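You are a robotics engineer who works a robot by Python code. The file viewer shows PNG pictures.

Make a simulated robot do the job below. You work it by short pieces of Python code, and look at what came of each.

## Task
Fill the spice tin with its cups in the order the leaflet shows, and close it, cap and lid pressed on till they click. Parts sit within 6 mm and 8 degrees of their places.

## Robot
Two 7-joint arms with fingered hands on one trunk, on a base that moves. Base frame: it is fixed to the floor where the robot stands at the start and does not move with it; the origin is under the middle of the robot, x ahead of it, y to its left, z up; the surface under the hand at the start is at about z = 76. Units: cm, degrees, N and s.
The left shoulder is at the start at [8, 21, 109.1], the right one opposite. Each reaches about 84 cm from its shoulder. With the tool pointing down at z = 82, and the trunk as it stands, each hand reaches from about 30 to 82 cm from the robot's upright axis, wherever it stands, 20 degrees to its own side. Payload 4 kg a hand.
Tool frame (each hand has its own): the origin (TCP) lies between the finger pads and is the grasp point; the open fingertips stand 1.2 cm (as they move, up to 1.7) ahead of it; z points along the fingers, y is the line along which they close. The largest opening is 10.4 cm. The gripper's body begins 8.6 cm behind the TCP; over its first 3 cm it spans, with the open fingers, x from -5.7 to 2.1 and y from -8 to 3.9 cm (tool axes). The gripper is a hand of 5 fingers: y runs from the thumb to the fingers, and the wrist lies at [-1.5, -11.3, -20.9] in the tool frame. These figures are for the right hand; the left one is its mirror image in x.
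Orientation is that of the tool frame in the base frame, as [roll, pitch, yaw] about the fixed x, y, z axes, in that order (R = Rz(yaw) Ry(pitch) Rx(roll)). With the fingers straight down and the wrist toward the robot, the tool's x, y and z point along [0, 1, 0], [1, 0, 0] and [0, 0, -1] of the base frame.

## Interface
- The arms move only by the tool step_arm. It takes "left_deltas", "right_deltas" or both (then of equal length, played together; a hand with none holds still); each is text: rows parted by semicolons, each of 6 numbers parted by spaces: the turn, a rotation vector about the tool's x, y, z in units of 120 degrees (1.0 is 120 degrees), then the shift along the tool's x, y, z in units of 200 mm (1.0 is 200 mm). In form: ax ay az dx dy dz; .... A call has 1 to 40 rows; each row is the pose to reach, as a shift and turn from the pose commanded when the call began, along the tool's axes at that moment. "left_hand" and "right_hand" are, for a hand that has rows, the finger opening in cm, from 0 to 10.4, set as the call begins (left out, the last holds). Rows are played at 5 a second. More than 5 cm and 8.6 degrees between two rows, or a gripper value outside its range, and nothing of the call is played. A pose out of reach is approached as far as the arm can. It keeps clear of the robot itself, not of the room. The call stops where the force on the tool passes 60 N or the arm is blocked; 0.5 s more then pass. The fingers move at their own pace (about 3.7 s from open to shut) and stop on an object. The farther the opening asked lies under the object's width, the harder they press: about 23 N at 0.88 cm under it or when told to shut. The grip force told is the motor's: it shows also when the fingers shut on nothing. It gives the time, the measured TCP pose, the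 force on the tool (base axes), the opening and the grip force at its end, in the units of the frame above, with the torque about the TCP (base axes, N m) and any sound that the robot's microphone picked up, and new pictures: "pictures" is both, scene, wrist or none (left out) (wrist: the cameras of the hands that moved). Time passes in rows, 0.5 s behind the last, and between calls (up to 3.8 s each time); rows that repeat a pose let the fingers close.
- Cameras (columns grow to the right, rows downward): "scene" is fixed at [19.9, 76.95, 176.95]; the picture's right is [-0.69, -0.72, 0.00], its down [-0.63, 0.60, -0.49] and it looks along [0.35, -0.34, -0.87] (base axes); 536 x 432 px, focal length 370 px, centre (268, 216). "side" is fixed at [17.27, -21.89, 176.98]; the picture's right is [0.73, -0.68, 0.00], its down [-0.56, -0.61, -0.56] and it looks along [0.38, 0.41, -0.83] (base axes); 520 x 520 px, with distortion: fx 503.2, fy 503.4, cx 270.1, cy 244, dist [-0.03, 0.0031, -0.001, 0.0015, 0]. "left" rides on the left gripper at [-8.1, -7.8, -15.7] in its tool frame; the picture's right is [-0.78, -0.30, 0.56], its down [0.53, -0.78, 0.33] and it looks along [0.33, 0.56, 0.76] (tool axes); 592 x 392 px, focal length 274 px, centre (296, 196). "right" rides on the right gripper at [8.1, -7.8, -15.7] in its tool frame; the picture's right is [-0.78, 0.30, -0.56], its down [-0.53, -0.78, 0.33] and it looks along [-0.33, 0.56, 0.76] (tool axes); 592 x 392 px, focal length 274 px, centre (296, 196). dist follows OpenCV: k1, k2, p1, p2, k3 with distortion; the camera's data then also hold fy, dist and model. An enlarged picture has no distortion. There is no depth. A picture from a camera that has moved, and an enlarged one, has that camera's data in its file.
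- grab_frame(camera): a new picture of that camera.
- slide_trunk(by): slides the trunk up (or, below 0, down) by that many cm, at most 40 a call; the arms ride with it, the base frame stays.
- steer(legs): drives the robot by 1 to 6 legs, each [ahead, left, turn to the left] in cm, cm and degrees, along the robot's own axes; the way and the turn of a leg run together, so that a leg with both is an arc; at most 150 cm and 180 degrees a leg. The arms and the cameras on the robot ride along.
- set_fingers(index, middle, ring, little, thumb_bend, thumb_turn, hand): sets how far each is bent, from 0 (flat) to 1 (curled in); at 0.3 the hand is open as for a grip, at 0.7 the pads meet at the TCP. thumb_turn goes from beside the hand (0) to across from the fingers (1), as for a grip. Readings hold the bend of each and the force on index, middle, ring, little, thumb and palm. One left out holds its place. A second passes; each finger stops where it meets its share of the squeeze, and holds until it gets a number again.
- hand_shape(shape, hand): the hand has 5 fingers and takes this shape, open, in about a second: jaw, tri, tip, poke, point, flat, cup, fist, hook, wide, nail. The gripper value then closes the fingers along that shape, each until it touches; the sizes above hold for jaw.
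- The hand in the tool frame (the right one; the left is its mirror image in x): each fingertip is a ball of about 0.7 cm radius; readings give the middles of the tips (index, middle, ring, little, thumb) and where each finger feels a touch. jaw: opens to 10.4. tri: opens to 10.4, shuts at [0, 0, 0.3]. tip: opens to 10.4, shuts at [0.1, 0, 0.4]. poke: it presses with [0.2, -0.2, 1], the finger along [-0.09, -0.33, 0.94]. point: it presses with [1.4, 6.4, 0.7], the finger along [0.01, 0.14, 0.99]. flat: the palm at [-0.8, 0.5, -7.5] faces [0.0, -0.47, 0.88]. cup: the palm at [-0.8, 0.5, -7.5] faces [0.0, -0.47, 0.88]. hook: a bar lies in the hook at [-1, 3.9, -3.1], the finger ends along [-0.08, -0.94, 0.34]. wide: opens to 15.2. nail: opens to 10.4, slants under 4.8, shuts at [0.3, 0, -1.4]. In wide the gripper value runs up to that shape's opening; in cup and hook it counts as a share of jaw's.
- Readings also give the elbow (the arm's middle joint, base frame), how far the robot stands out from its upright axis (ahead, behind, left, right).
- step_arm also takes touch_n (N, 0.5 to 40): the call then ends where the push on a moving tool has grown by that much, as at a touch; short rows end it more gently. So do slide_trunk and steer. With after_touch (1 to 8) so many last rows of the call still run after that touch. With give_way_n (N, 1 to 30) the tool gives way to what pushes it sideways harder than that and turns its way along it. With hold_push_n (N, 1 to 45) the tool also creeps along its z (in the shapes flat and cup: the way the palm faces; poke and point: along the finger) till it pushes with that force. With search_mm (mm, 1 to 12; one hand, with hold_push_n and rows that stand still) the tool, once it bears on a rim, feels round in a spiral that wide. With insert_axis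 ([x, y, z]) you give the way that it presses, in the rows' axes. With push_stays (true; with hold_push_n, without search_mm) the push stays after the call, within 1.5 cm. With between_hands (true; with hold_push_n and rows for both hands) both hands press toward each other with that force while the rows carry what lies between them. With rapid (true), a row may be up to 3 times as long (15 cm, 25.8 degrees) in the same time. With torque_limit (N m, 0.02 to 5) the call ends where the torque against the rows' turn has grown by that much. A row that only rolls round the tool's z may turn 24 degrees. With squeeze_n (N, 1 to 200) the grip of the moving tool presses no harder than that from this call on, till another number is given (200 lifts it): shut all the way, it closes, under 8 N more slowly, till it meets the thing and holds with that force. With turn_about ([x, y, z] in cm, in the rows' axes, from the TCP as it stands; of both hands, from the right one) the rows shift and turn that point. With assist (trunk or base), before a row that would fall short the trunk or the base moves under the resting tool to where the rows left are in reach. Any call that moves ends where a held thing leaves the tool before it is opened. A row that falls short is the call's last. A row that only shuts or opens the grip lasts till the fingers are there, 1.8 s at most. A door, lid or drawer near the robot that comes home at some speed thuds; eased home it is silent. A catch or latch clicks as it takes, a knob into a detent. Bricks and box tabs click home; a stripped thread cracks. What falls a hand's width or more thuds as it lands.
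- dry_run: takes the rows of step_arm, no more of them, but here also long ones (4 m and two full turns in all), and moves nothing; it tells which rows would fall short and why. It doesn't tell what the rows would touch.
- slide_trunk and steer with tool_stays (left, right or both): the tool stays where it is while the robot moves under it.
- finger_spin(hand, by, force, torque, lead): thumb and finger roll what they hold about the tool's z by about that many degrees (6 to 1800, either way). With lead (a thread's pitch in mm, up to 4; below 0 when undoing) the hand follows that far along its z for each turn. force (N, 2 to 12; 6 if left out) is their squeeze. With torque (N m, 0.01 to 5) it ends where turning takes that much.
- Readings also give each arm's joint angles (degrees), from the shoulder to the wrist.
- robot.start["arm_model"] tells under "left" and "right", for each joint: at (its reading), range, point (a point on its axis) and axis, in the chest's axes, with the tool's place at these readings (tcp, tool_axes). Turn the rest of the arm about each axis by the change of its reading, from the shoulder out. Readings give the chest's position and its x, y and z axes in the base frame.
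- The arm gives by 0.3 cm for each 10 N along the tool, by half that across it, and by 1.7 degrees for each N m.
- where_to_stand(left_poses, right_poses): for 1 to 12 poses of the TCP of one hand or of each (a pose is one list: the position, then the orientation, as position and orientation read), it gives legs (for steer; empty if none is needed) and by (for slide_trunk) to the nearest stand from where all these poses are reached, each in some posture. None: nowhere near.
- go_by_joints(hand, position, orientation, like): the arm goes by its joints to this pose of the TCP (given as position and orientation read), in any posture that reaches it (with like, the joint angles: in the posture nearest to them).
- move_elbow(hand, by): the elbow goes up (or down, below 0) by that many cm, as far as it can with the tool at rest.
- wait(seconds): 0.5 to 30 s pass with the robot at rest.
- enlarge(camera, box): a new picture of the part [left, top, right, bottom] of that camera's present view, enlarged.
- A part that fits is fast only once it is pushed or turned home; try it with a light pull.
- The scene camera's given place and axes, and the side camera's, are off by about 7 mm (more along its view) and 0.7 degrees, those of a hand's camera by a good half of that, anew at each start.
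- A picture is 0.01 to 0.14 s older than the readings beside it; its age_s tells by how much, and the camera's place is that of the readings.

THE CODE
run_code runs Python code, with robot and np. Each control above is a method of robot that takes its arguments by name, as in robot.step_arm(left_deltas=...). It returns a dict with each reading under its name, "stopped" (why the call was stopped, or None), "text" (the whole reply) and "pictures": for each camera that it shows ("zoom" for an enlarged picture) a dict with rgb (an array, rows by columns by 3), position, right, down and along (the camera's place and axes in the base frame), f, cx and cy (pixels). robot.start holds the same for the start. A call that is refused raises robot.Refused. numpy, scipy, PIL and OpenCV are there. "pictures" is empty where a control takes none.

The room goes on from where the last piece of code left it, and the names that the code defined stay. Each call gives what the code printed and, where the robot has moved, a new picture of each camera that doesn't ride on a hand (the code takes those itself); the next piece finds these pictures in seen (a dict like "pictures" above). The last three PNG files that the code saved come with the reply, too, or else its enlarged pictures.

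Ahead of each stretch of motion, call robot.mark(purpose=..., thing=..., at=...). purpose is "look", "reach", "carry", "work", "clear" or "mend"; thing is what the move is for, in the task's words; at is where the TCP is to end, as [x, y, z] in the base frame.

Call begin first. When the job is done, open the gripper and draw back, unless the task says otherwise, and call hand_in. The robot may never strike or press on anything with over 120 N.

Request:
begin()

```text
The code runs in /workdir/runs/start0.
clock: 0.0
left_position: [38.55, 44.13, 110.42]
left_orientation: [-179.9, 0.1, 90.1]
left_ft_force: [-1.6, -0.4, 0.3]
left_wrist_torque: [0.0, 0.05, 0.01]
left_grip_width: 10.36
left_grip_force: 0.1
left_shape: jaw
left_bend: [0.3, 0.3, 0.3, 0.3, 0.3, 0.97]
left_finger forces: [0.0, 0.0, 0.1, 0.0, 0.0, 0.0]
left_fingertips: [[-0.55, 5.74, 0.29], [1.09, 5.96, 0.43], [2.73, 6.03, -0.06], [4.27, 5.66, -1.87], [-0.06, -5.94, 0.23]]
left_joint angles: [77.1, 85.6, -28.1, 93.5, 79.2, -115.3, 6.2]
left_elbow: [13.94, 50.13, 104.89]
right_position: [47.6, 5.55, 105.0]
right_orientation: [-179.9, 0.1, 90.0]
right_ft_force: [0.0, -0.4, 0.2]
right_wrist_torque: [0.0, -0.05, -0.01]
right_grip_width: 10.36
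right_grip_force: 0.1
right_shape: jaw
right_bend: [0.3, 0.3, 0.3, 0.3, 0.3, 0.97]
right_finger forces: [0.0, 0.0, 0.1, 0.0, 0.0, 0.0]
right_fingertips: [[0.52, 5.84, 0.3], [-1.05, 5.87, 0.43], [-2.77, 5.87, 0.01], [-4.28, 5.75, -1.96], [-0.02, -5.96, 0.18]]
right_joint angles: [-56.0, 73.8, 19.6, 86.2, -50.3, -115.4, 5.4]
right_elbow: [23.13, 2.83, 99.11]
trunk travel left (down, up): [-46.6, 37.4]
robot x, y, heading: [-0.13, 0.04, 0.1]
stands out: [55.2, 27.0, 56.3, 29.7]
chest position: [0.18, 0.12, 109.07]
chest axes: [[1.0, 0.0, -0.0021], [0.0, 1.0, -0.0021], [0.0021, 0.0021, 1.0]]
at 0 s; pictures: scene, side
```

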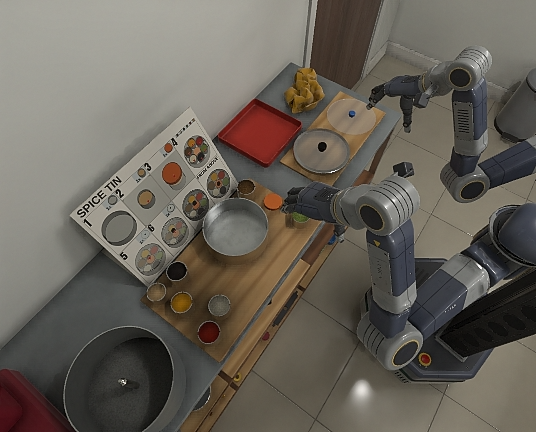

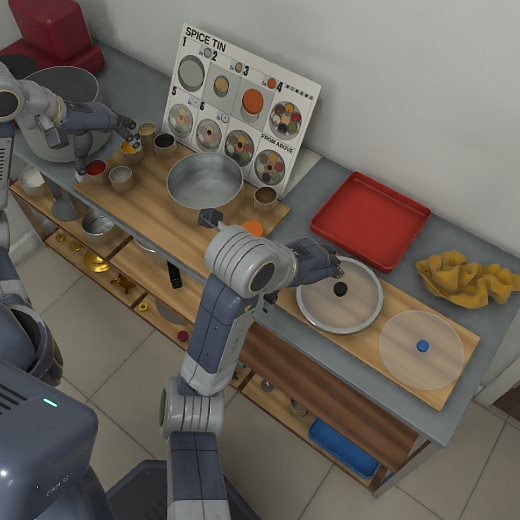

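```python
from PIL import Image
import numpy as np
def save(p,name): Image.fromarray(p['rgb']).save(name)
r=robot.enlarge(camera='side',box=[155,15,330,200]); p=r['pictures']['zoom']; print(p['rgb'].shape,{k:v for k,v in p.items() if k!='rgb'}); save(p,'a.png')
r=robot.enlarge(camera='scene',box=[60,100,250,290]); p=r['pictures']['zoom']; save(p,'b.png')
print(robot.start.keys())
print(robot.start['arm_model'])
```

```text
(520, 520, 3) {'position': array([ 17.27, -21.89, 176.98]), 'right': array([ 0.7343, -0.6789,  0.    ]), 'down': array([-0.5627, -0.6087, -0.5593]), 'along': array([ 0.3797,  0.4107, -0.8289]), 'f': 1403.0, 'cx': 338.2, 'cy': 642.4, 'age_s': 0.114}
dict_keys(['stopped', 'text', 'clock', 'left_position', 'left_orientation', 'left_ft_force', 'left_wrist_torque', 'left_grip_width', 'left_grip_force', 'left_shape', 'left_bend', 'left_finger forces', 'left_fingertips', 'left_joint angles', 'left_elbow', 'right_position', 'right_orientation', 'right_ft_force', 'right_wrist_torque', 'right_grip_width', 'right_grip_force', 'right_shape', 'right_bend', 'right_finger forces', 'right_fingertips', 'right_joint angles', 'right_elbow', 'trunk travel left (down, up)', 'robot x, y, heading', 'stands out', 'chest position', 'chest axes', 'pictures', 'arm_model'])
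{'left': {'at': [77.13, 85.62, -28.11, 93.47, 79.2, -115.33, 6.22], 'range': [[-107.0, 107.0], [-66.0, 124.0], [-147.0, 147.0], [2.0, 147.0], [-164.0, 164.0], [-115.0, 115.0], [-172.0, 172.0]], 'point': [[7.76, 20.76, 7.07], [7.77, 20.77, 0.07], [9.77, 29.52, -0.6], [13.49, 50.02, -3.91], [17.39, 47.13, 4.61], [26.74, 45.09, 22.63], [30.96, 45.1, 17.05]], 'axis': [[-0.0021, -0.0021, 1.0], [0.9749, -0.2227, 0.0016], [-0.2222, -0.9722, 0.0739], [0.8529, -0.2305, -0.4685], [-0.4582, 0.0999, -0.8832], [-0.0861, -0.994, -0.0677], [-0.6036, -0.002, 0.7973]], 'slides': [False, False, False, False, False, False, False], 'tcp': [38.13, 43.64, 1.73], 'tool_axes': [[-0.0002, 1.0, 0.0024], [1.0, 0.0002, 0.0023], [0.0023, 0.0024, -1.0]]}, 'right': {'at': [-56.01, 73.79, 19.57, 86.17, -50.33, -115.37, 5.37], 'range': [[-107.0, 107.0], [-66.0, 124.0], [-147.0, 147.0], [2.0, 147.0], [-164.0, 164.0], [-115.0, 115.0], [-172.0, 172.0]], 'point': [[7.76, -21.24, 6.98], [7.77, -21.23, -0.02], [12.61, -14.06, -2.51], [23.05, 2.62, -10.12], [26.43, 1.82, -0.95], [35.77, 3.5, 17.11], [40.0, 3.51, 11.53]], 'axis': [[0.0021, 0.0021, -1.0], [0.8291, -0.559, 0.0006], [0.5374, 0.7968, -0.2764], [0.7296, -0.6036, -0.3214], [0.4578, 0.0821, 0.8853], [0.0748, -0.9958, 0.0536], [0.6043, 0.0025, -0.7968]], 'slides': [False, False, False, False, False, False, False], 'tcp': [47.18, 5.06, -3.77], 'tool_axes': [[-0.0002, 1.0, 0.0029], [1.0, 0.0002, 0.0031], [0.0031, 0.0029, -1.0]]}}
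at 0 s; pictures: a.png, b.png
```

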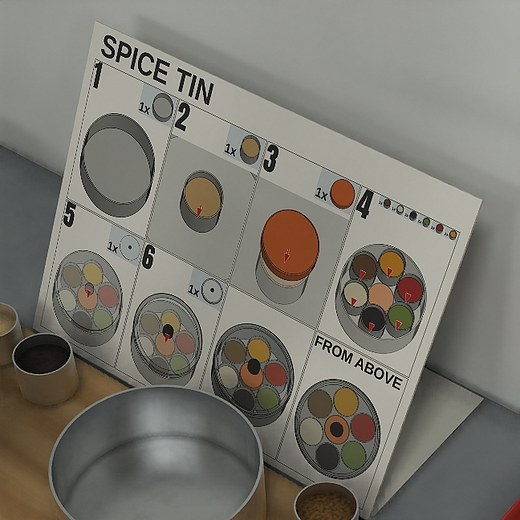

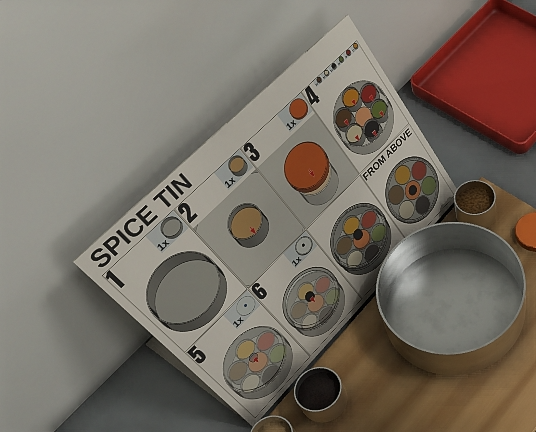

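```python
def zoom(cam,box,name=None,scale=2):
    p=robot.enlarge(camera=cam,box=box)['pictures']['zoom']
    if name:
        im=Image.fromarray(p['rgb']); im=im.resize((int(im.width*scale),int(im.height*scale)),Image.LANCZOS); im.save(name)
    return p
z1=zoom('side',[175,30,255,110],'a.png')
z2=zoom('side',[235,60,320,145],'b.png')
z3=zoom('side',[220,115,305,200],'c.png')
```

```text
at 0 s; pictures: a.png, b.png, c.png
```

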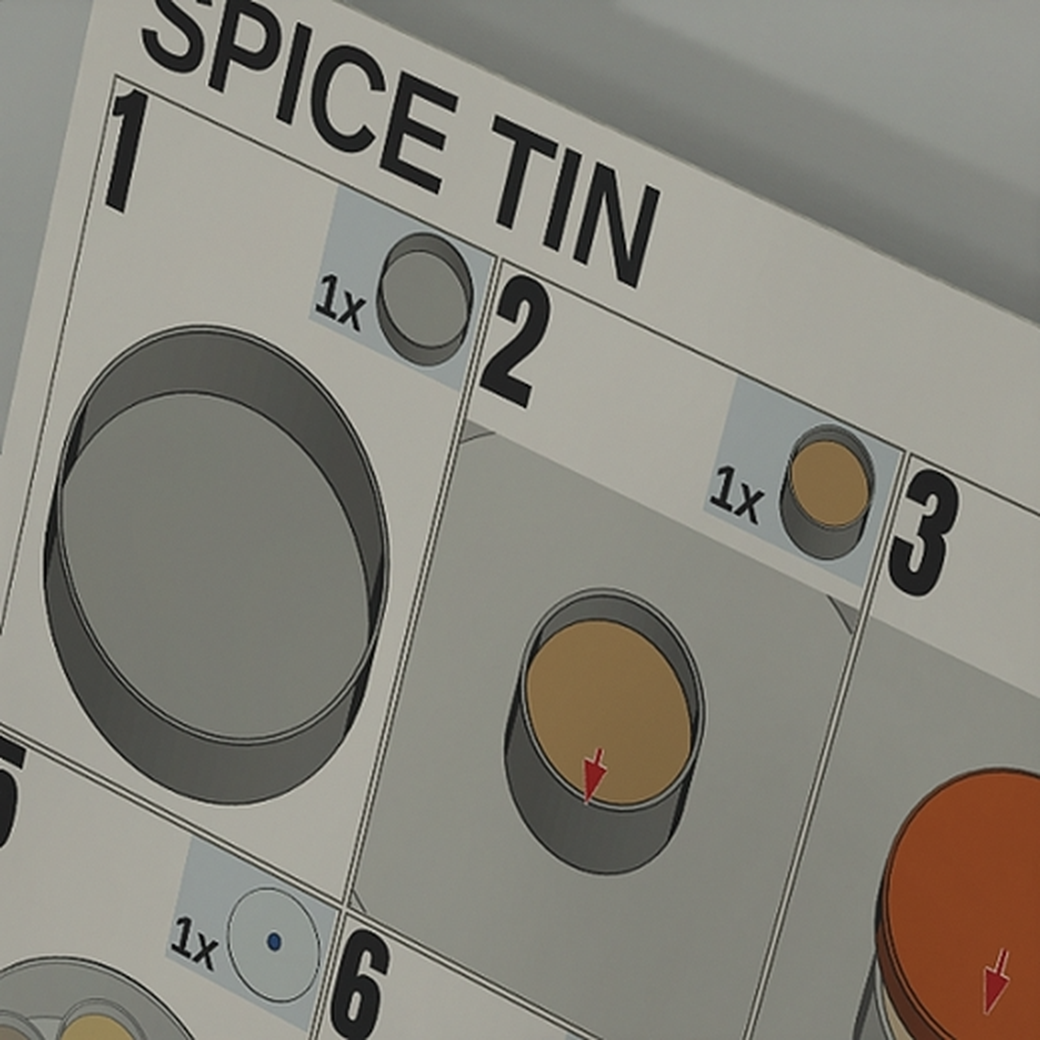

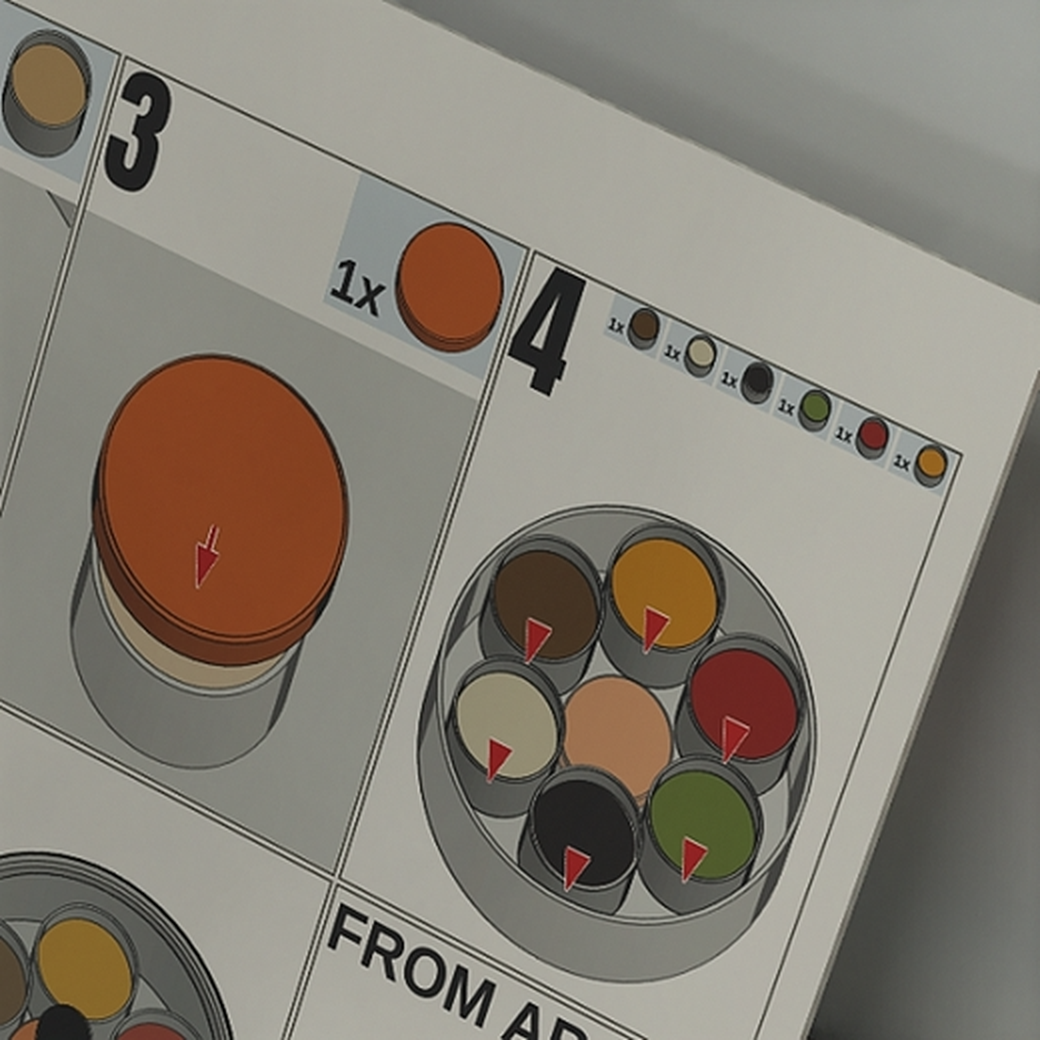

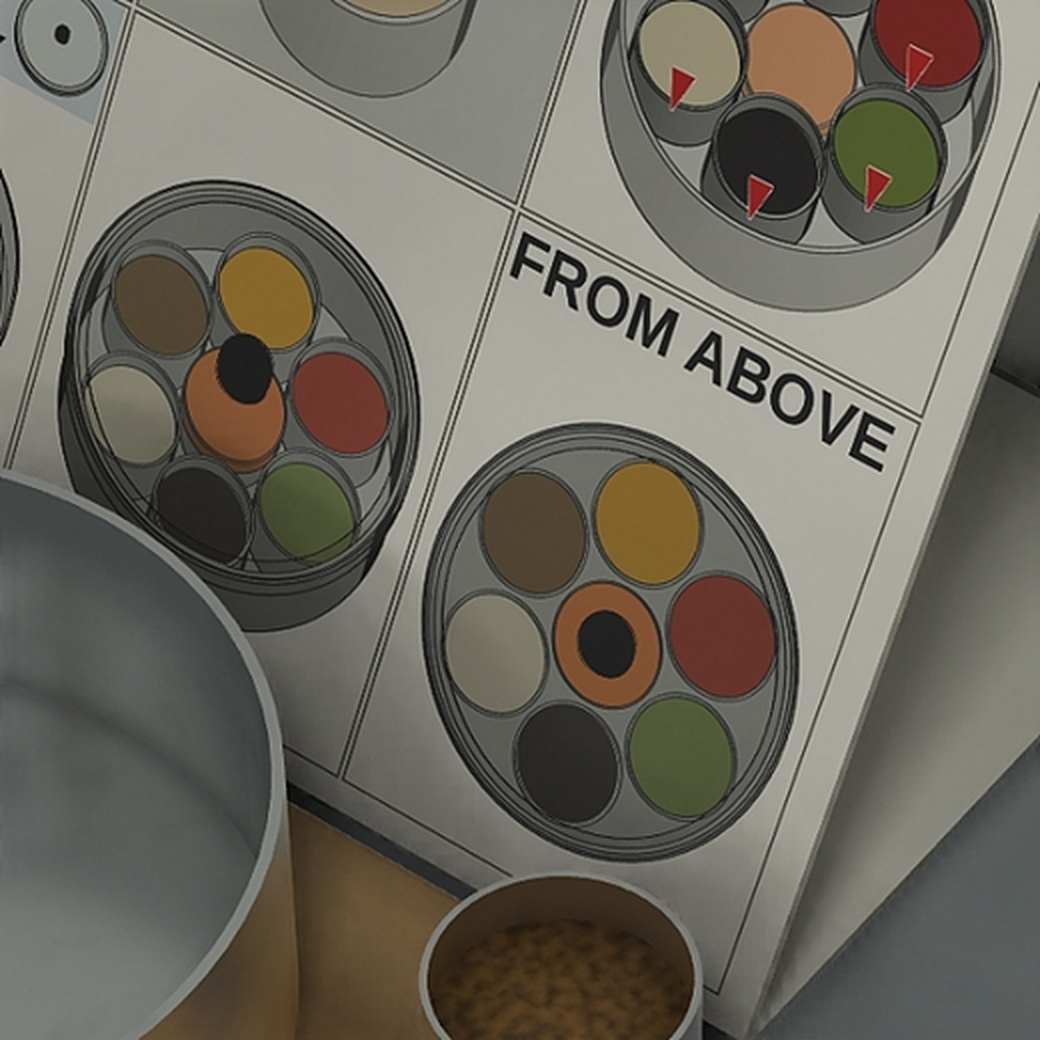

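```python
z1=zoom('side',[160,80,240,160],'a.png')
z2=zoom('scene',[135,165,325,355],'b.png')
z3=zoom('side',[70,100,290,260],'c.png')
```

```text
at 0 s; pictures: a.png, b.png, c.png
```

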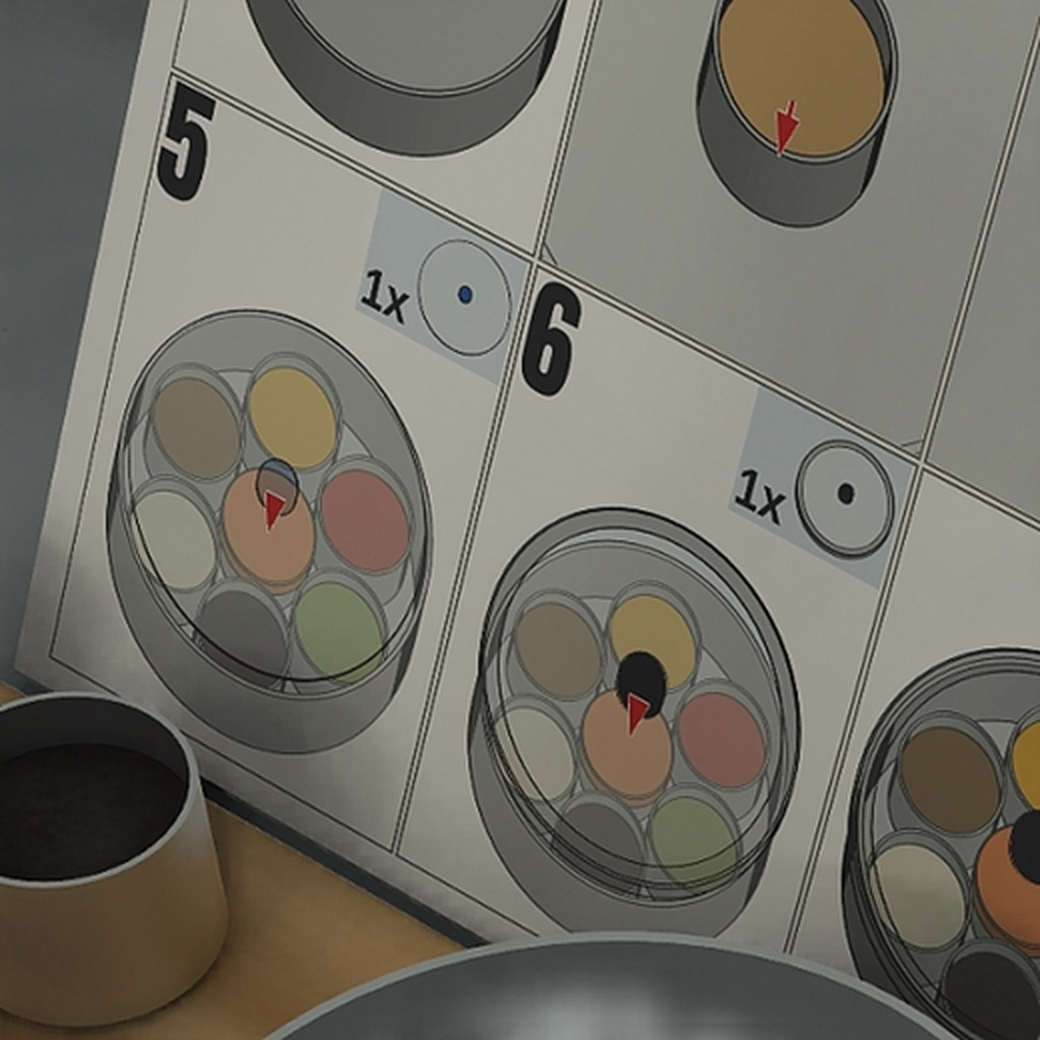

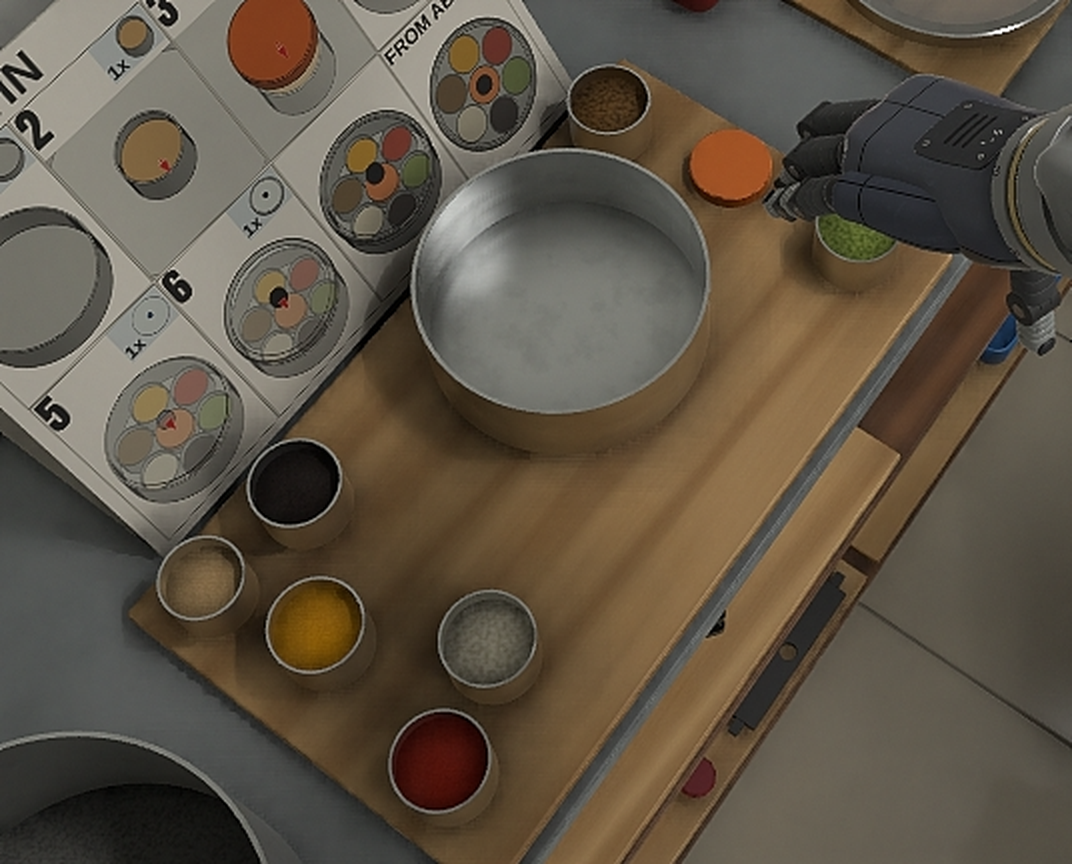

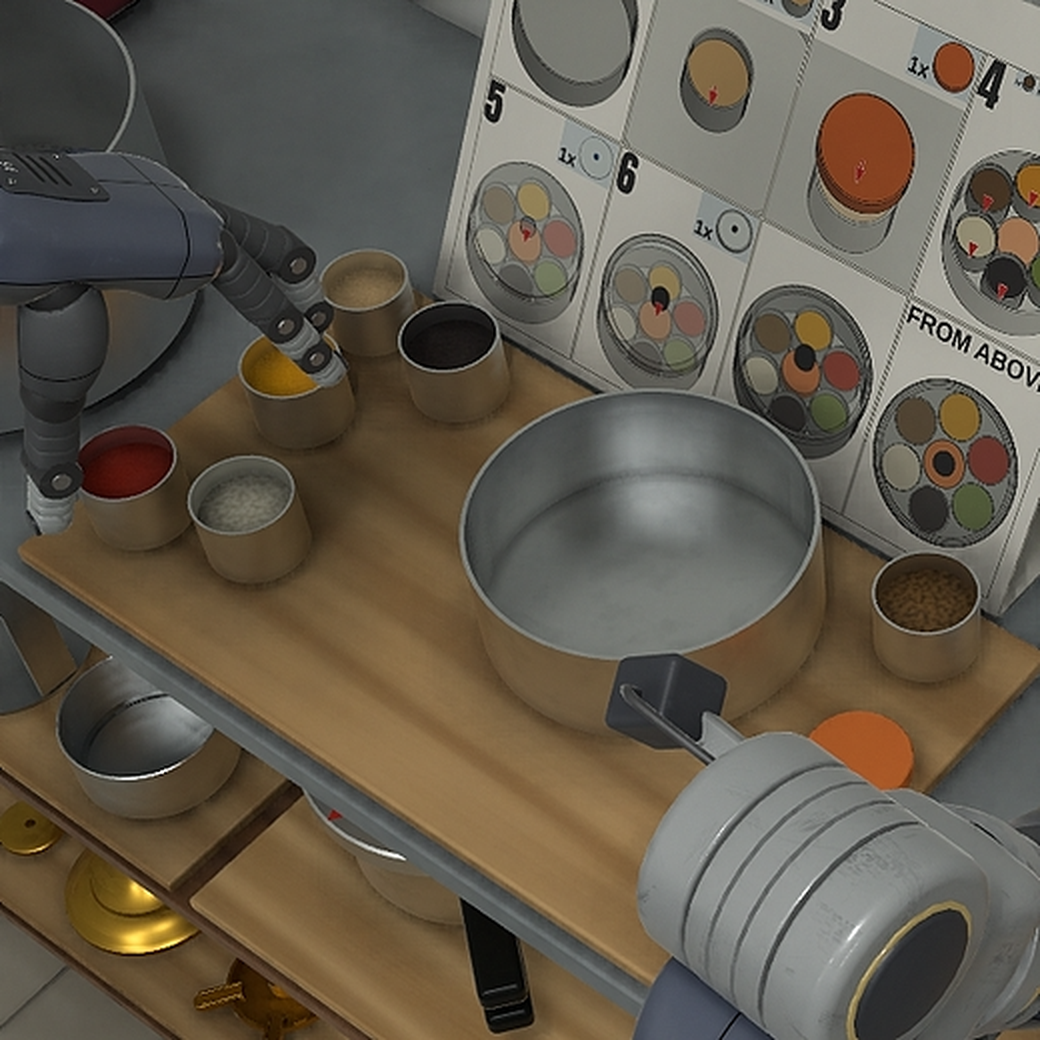

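```python
def grab(cam,name=None,scale=2):
    p=robot.grab_frame(camera=cam)['pictures'][cam]
    if name:
        im=Image.fromarray(p['rgb']); im=im.resize((int(im.width*scale),int(im.height*scale)),Image.LANCZOS); im.save(name)
    return p
L0=grab('left','a.png'); R0=grab('right','b.png')
z4=zoom('side',[285,235,485,415],'c.png')
print({k:v for k,v in L0.items() if k!='rgb'},{k:v for k,v in R0.items() if k!='rgb'})
```

```text
{'position': array([ 30.68,  36.  , 126.24]), 'right': array([-0.2972, -0.7765, -0.5557]), 'down': array([-0.7775,  0.5347, -0.3313]), 'along': array([ 0.5544,  0.3336, -0.7625]), 'f': 274.5, 'cx': 296.0, 'cy': 196.0, 'age_s': 0.111} {'position': array([ 39.88,  13.67, 120.75]), 'right': array([ 0.2965, -0.7762,  0.5565]), 'down': array([-0.7768, -0.535 , -0.3323]), 'along': array([ 0.5556, -0.3338, -0.7615]), 'f': 274.5, 'cx': 296.0, 'cy': 196.0, 'age_s': 0.117}
at 0 s; pictures: a.png, b.png, c.png
```

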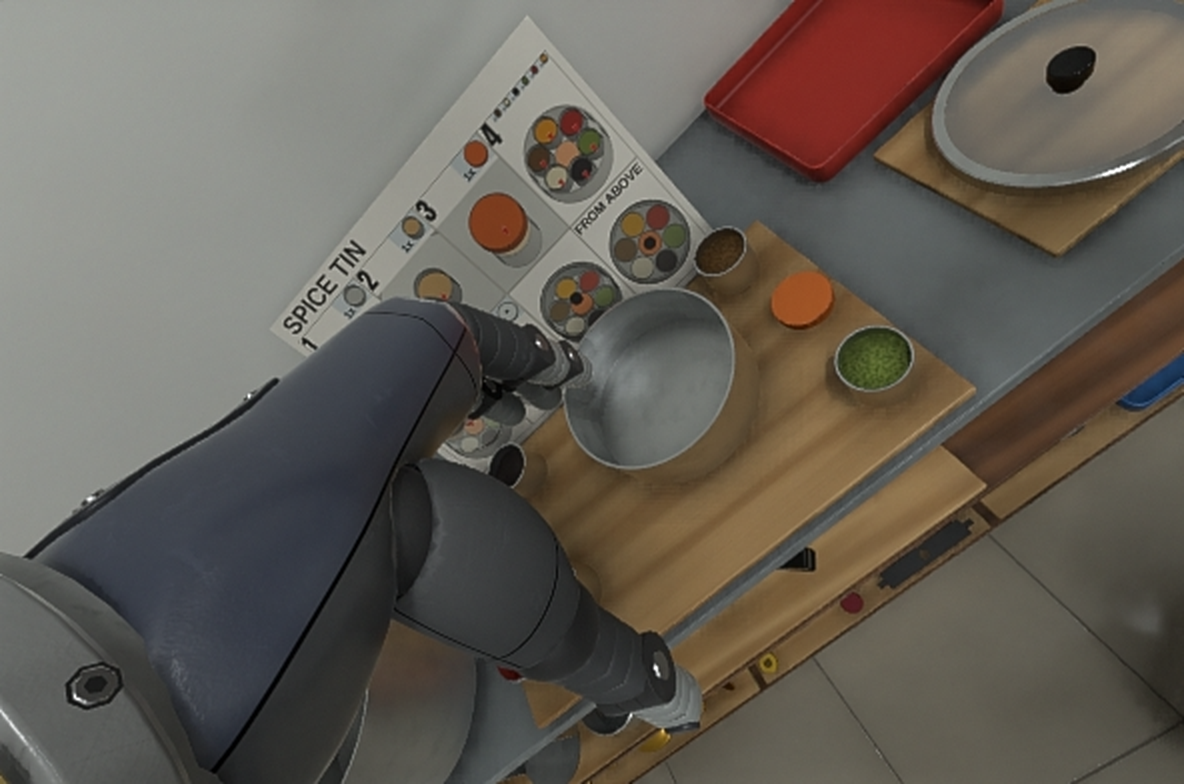

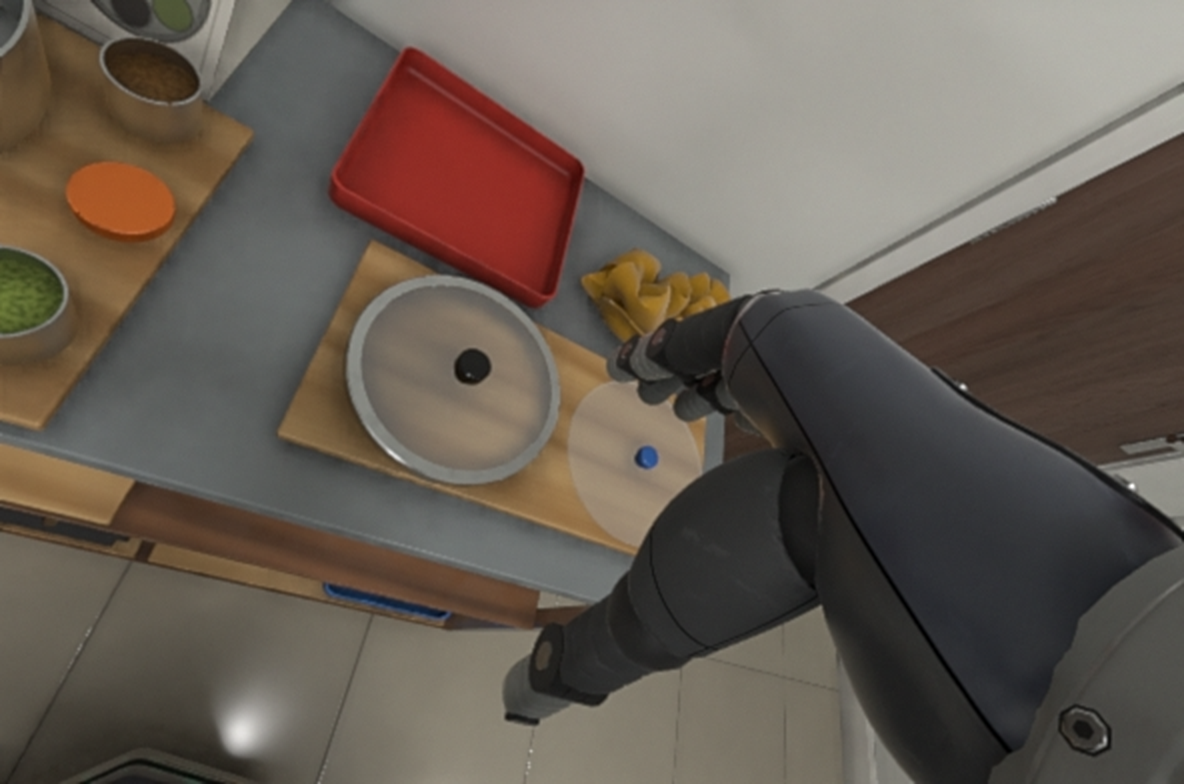

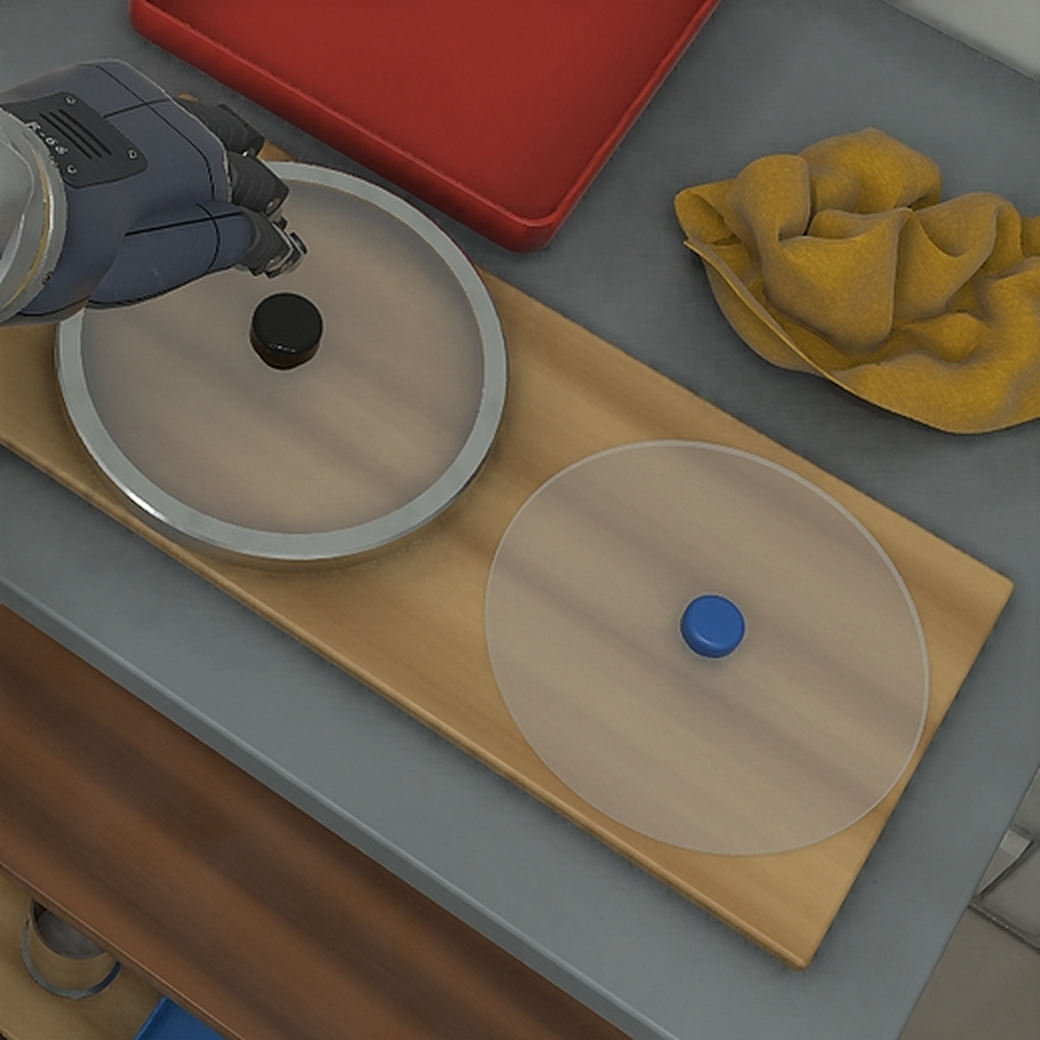

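```python
import cv2
from scipy.spatial.transform import Rotation as Rot
from scipy.optimize import least_squares
def ray(p,u,v):
    d=p['along']+p['right']*(u-p['cx'])/p['f']+p['down']*(v-p['cy'])/p.get('fy',p['f'])
    return np.array(p['position'],float),d/np.linalg.norm(d)
def proj(p,X):
    X=np.atleast_2d(X)-p['position']; z=X@p['along']
    return np.stack([p['cx']+p['f']*(X@p['right'])/z,p['cy']+p.get('fy',p['f'])*(X@p['down'])/z],1)
def onz(p,u,v,z):
    o,d=ray(p,u,v); return o+d*(z-o[2])/d[2]
def tri(obs):
    A=np.zeros((3,3));b=np.zeros(3)
    for p,u,v in obs:
        o,d=ray(p,u,v);M=np.eye(3)-np.outer(d,d);A+=M;b+=M@o
    X=np.linalg.solve(A,b)
    return X,[round(float(np.linalg.norm(np.cross(X-ray(p,u,v)[0],ray(p,u,v)[1]))),2) for p,u,v in obs]
np.set_printoptions(precision=2,suppress=True,linewidth=150)
SC0=robot.start['pictures']['scene']
D={'tin':[(z2,561,280),(z3,640,524),(L0,650,378)],
'tan':[(z2,201,578),(z3,365,280)],
'black':[(z2,295,483),(z3,449,336)],
'yellow':[(z2,315,625),(z3,290,364)],
'white':[(z2,488,638),(z3,241,495)],
'red':[(z2,440,761),(z3,126,464)],
'brown':[(z2,608,99),(z3,926,592),(L0,720,251),(R0,151,71)],
'green':[(L0,874,358),(z2,855,224)],
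'cap':[(z2,731,164),(z3,862,752),(L0,801,297),(R0,120,198)],
'lidknob':[(z4,287,322),(R0,473,365),(L0,1071,63)],
'blue':[(z4,713,622),(R0,648,456),(SC0,352*2,113*2)]}
rough={}
for k,o in D.items():
    X,e=tri([(p,u/2,v/2) for p,u,v in o]); rough[k]=X; print(k,X,e)
print('board corner',tri([(z3,1040/2,657/2),(L0,757/2,222/2),(R0,253/2,131/2)]))
print('board corner',tri([(L0,975/2,389/2),(R0,40/2,426/2)]))
print('board2 corner',tri([(L0,1057/2,250/2),(R0,279/2,433/2)]))
print(robot.start['text'])
```

```text
tin [61.3  49.31 82.42] [0.85, 0.48, 1.16]
tan [62.69 77.02 80.52] [0.24, 0.24]
black [63.35 69.48 81.03] [0.25, 0.25]
yellow [55.56 73.92 80.89] [0.31, 0.31]
white [47.97 67.23 81.1 ] [0.31, 0.31]
red [44.64 73.61 80.87] [0.27, 0.27]
brown [70.43 37.17 80.66] [0.78, 0.11, 0.87, 0.3]
green [52.62 31.17 78.26] [0.88, 0.88]
cap [62.15 33.39 77.73] [0.75, 0.3, 0.9, 0.38]
lidknob [64.56  7.   80.36] [0.47, 0.17, 0.52]
blue [ 68.94 -13.5   78.04] [0.26, 0.57, 0.74]
board corner (array([73.98, 32.17, 76.53]), [0.25, 0.67, 0.43])
board corner (array([46.27, 27.04, 76.84]), [0.48, 0.48])
board2 corner (array([52.53, 16.29, 77.21]), [0.31, 0.31])
clock: 0.0
left_position: [38.55, 44.13, 110.42]
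left_orientation: [-179.9, 0.1, 90.1]
left_ft_force: [-1.6, -0.4, 0.3]
left_wrist_torque: [0.0, 0.05, 0.01]
left_grip_width: 10.36
left_grip_force: 0.1
left_shape: jaw
left_bend: [0.3, 0.3, 0.3, 0.3, 0.3, 0.97]
left_finger forces: [0.0, 0.0, 0.1, 0.0, 0.0, 0.0]
left_fingertips: [[-0.55, 5.74, 0.29], [1.09, 5.96, 0.43], [2.73, 6.03, -0.06], [4.27, 5.66, -1.87], [-0.06, -5.94, 0.23]]
left_joint angles: [77.1, 85.6, -28.1, 93.5, 79.2, -115.3, 6.2]
left_elbow: [13.94, 50.13, 104.89]
right_position: [47.6, 5.55, 105.0]
right_orientation: [-179.9, 0.1, 90.0]
right_ft_force: [0.0, -0.4, 0.2]
right_wrist_torque: [0.0, -0.05, -0.01]
right_grip_width: 10.36
right_grip_force: 0.1
right_shape: jaw
right_bend: [0.3, 0.3, 0.3, 0.3, 0.3, 0.97]
right_finger forces: [0.0, 0.0, 0.1, 0.0, 0.0, 0.0]
right_fingertips: [[0.52, 5.84, 0.3], [-1.05, 5.87, 0.43], [-2.77, 5.87, 0.01], [-4.28, 5.75, -1.96], [-0.02, -5.96, 0.18]]
right_joint angles: [-56.0, 73.8, 19.6, 86.2, -50.3, -115.4, 5.4]
right_elbow: [23.13, 2.83, 99.11]
trunk travel left (down, up): [-46.6, 37.4]
robot x, y, heading: [-0.13, 0.04, 0.1]
stands out: [55.2, 27.0, 56.3, 29.7]
chest position: [0.18, 0.12, 109.07]
chest axes: [[1.0, 0.0, -0.0021], [0.0, 1.0, -0.0021], [0.0021, 0.0021, 1.0]]
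at 0 s; pictures: none, as the robot has not moved
```

```python
FULL={}
def refresh(cams=('scene','side','left','right')):
    for c in cams: FULL[c]=grab(c)
refresh()
def zoomat(cam,X,half,name=None,scale=2):
    p=FULL[cam]; X=np.array(X,float); u,v=proj(p,X)[0]
    H,W=p['rgb'].shape[:2]
    z=(X-p['position'])@p['along']; h=half*p['f']/z
    hw=h*W/H
    box=[u-hw,v-h,u+hw,v+h]
    box=[int(max(0,box[0])),int(max(0,box[1])),int(min(W,box[2]+1)),int(min(H,box[3]+1))]
    q=zoom(cam,box,name,scale); q['cam']=cam
    return q
def montage(ps,name,cols=3,size=(520,440)):
    ims=[Image.fromarray(p['rgb'] if isinstance(p,dict) else p) for p in ps]
    w=max(i.width for i in ims);h=max(i.height for i in ims)
    rows=(len(ims)+cols-1)//cols
    M=Image.new('RGB',(w*cols,h*rows))
    for i,im in enumerate(ims): M.paste(im,((i%cols)*w,(i//cols)*h))
    M.save(name)
rough['green']=np.array([51.5,31.5,81])
Z={}
for k in ['tan','black','yellow','white','red','brown']:
    for c in ['scene','side']: Z[k,c]=zoomat(c,rough[k]-[0,0,2],6)
for k,c in [('green','scene'),('green','left'),('green','right'),('brown','left'),('brown','right'),('cap','scene'),('cap','side'),('cap','left'),('cap','right'),('black','left')]: Z[k,c]=zoomat(c,rough[k]-[0,0,1],6)
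for c in ['scene','side','left']: Z['tin',c]=zoomat(c,rough['tin']-[0,0,2],14)
for c in ['scene','side','left','right']: Z['lid',c]=zoomat(c,rough['lidknob']-[0,0,2],14)
for c in ['scene','side','right']: Z['inner',c]=zoomat(c,rough['blue']-[0,0,1],13)
montage([Z[k,c] for k in ['tan','black','white'] for c in ['scene','side']],'a.png')
montage([Z[k] for k in [('green','left'),('green','right'),('brown','right'),('cap','scene'),('cap','left'),('cap','right')]],'b.png')
montage([Z[k] for k in [('tin','scene'),('tin','side'),('tin','left'),('lid','scene'),('lid','left'),('lid','right')]],'c.png')
```

```text
at 0 s; pictures: a.png, b.png, c.png
```

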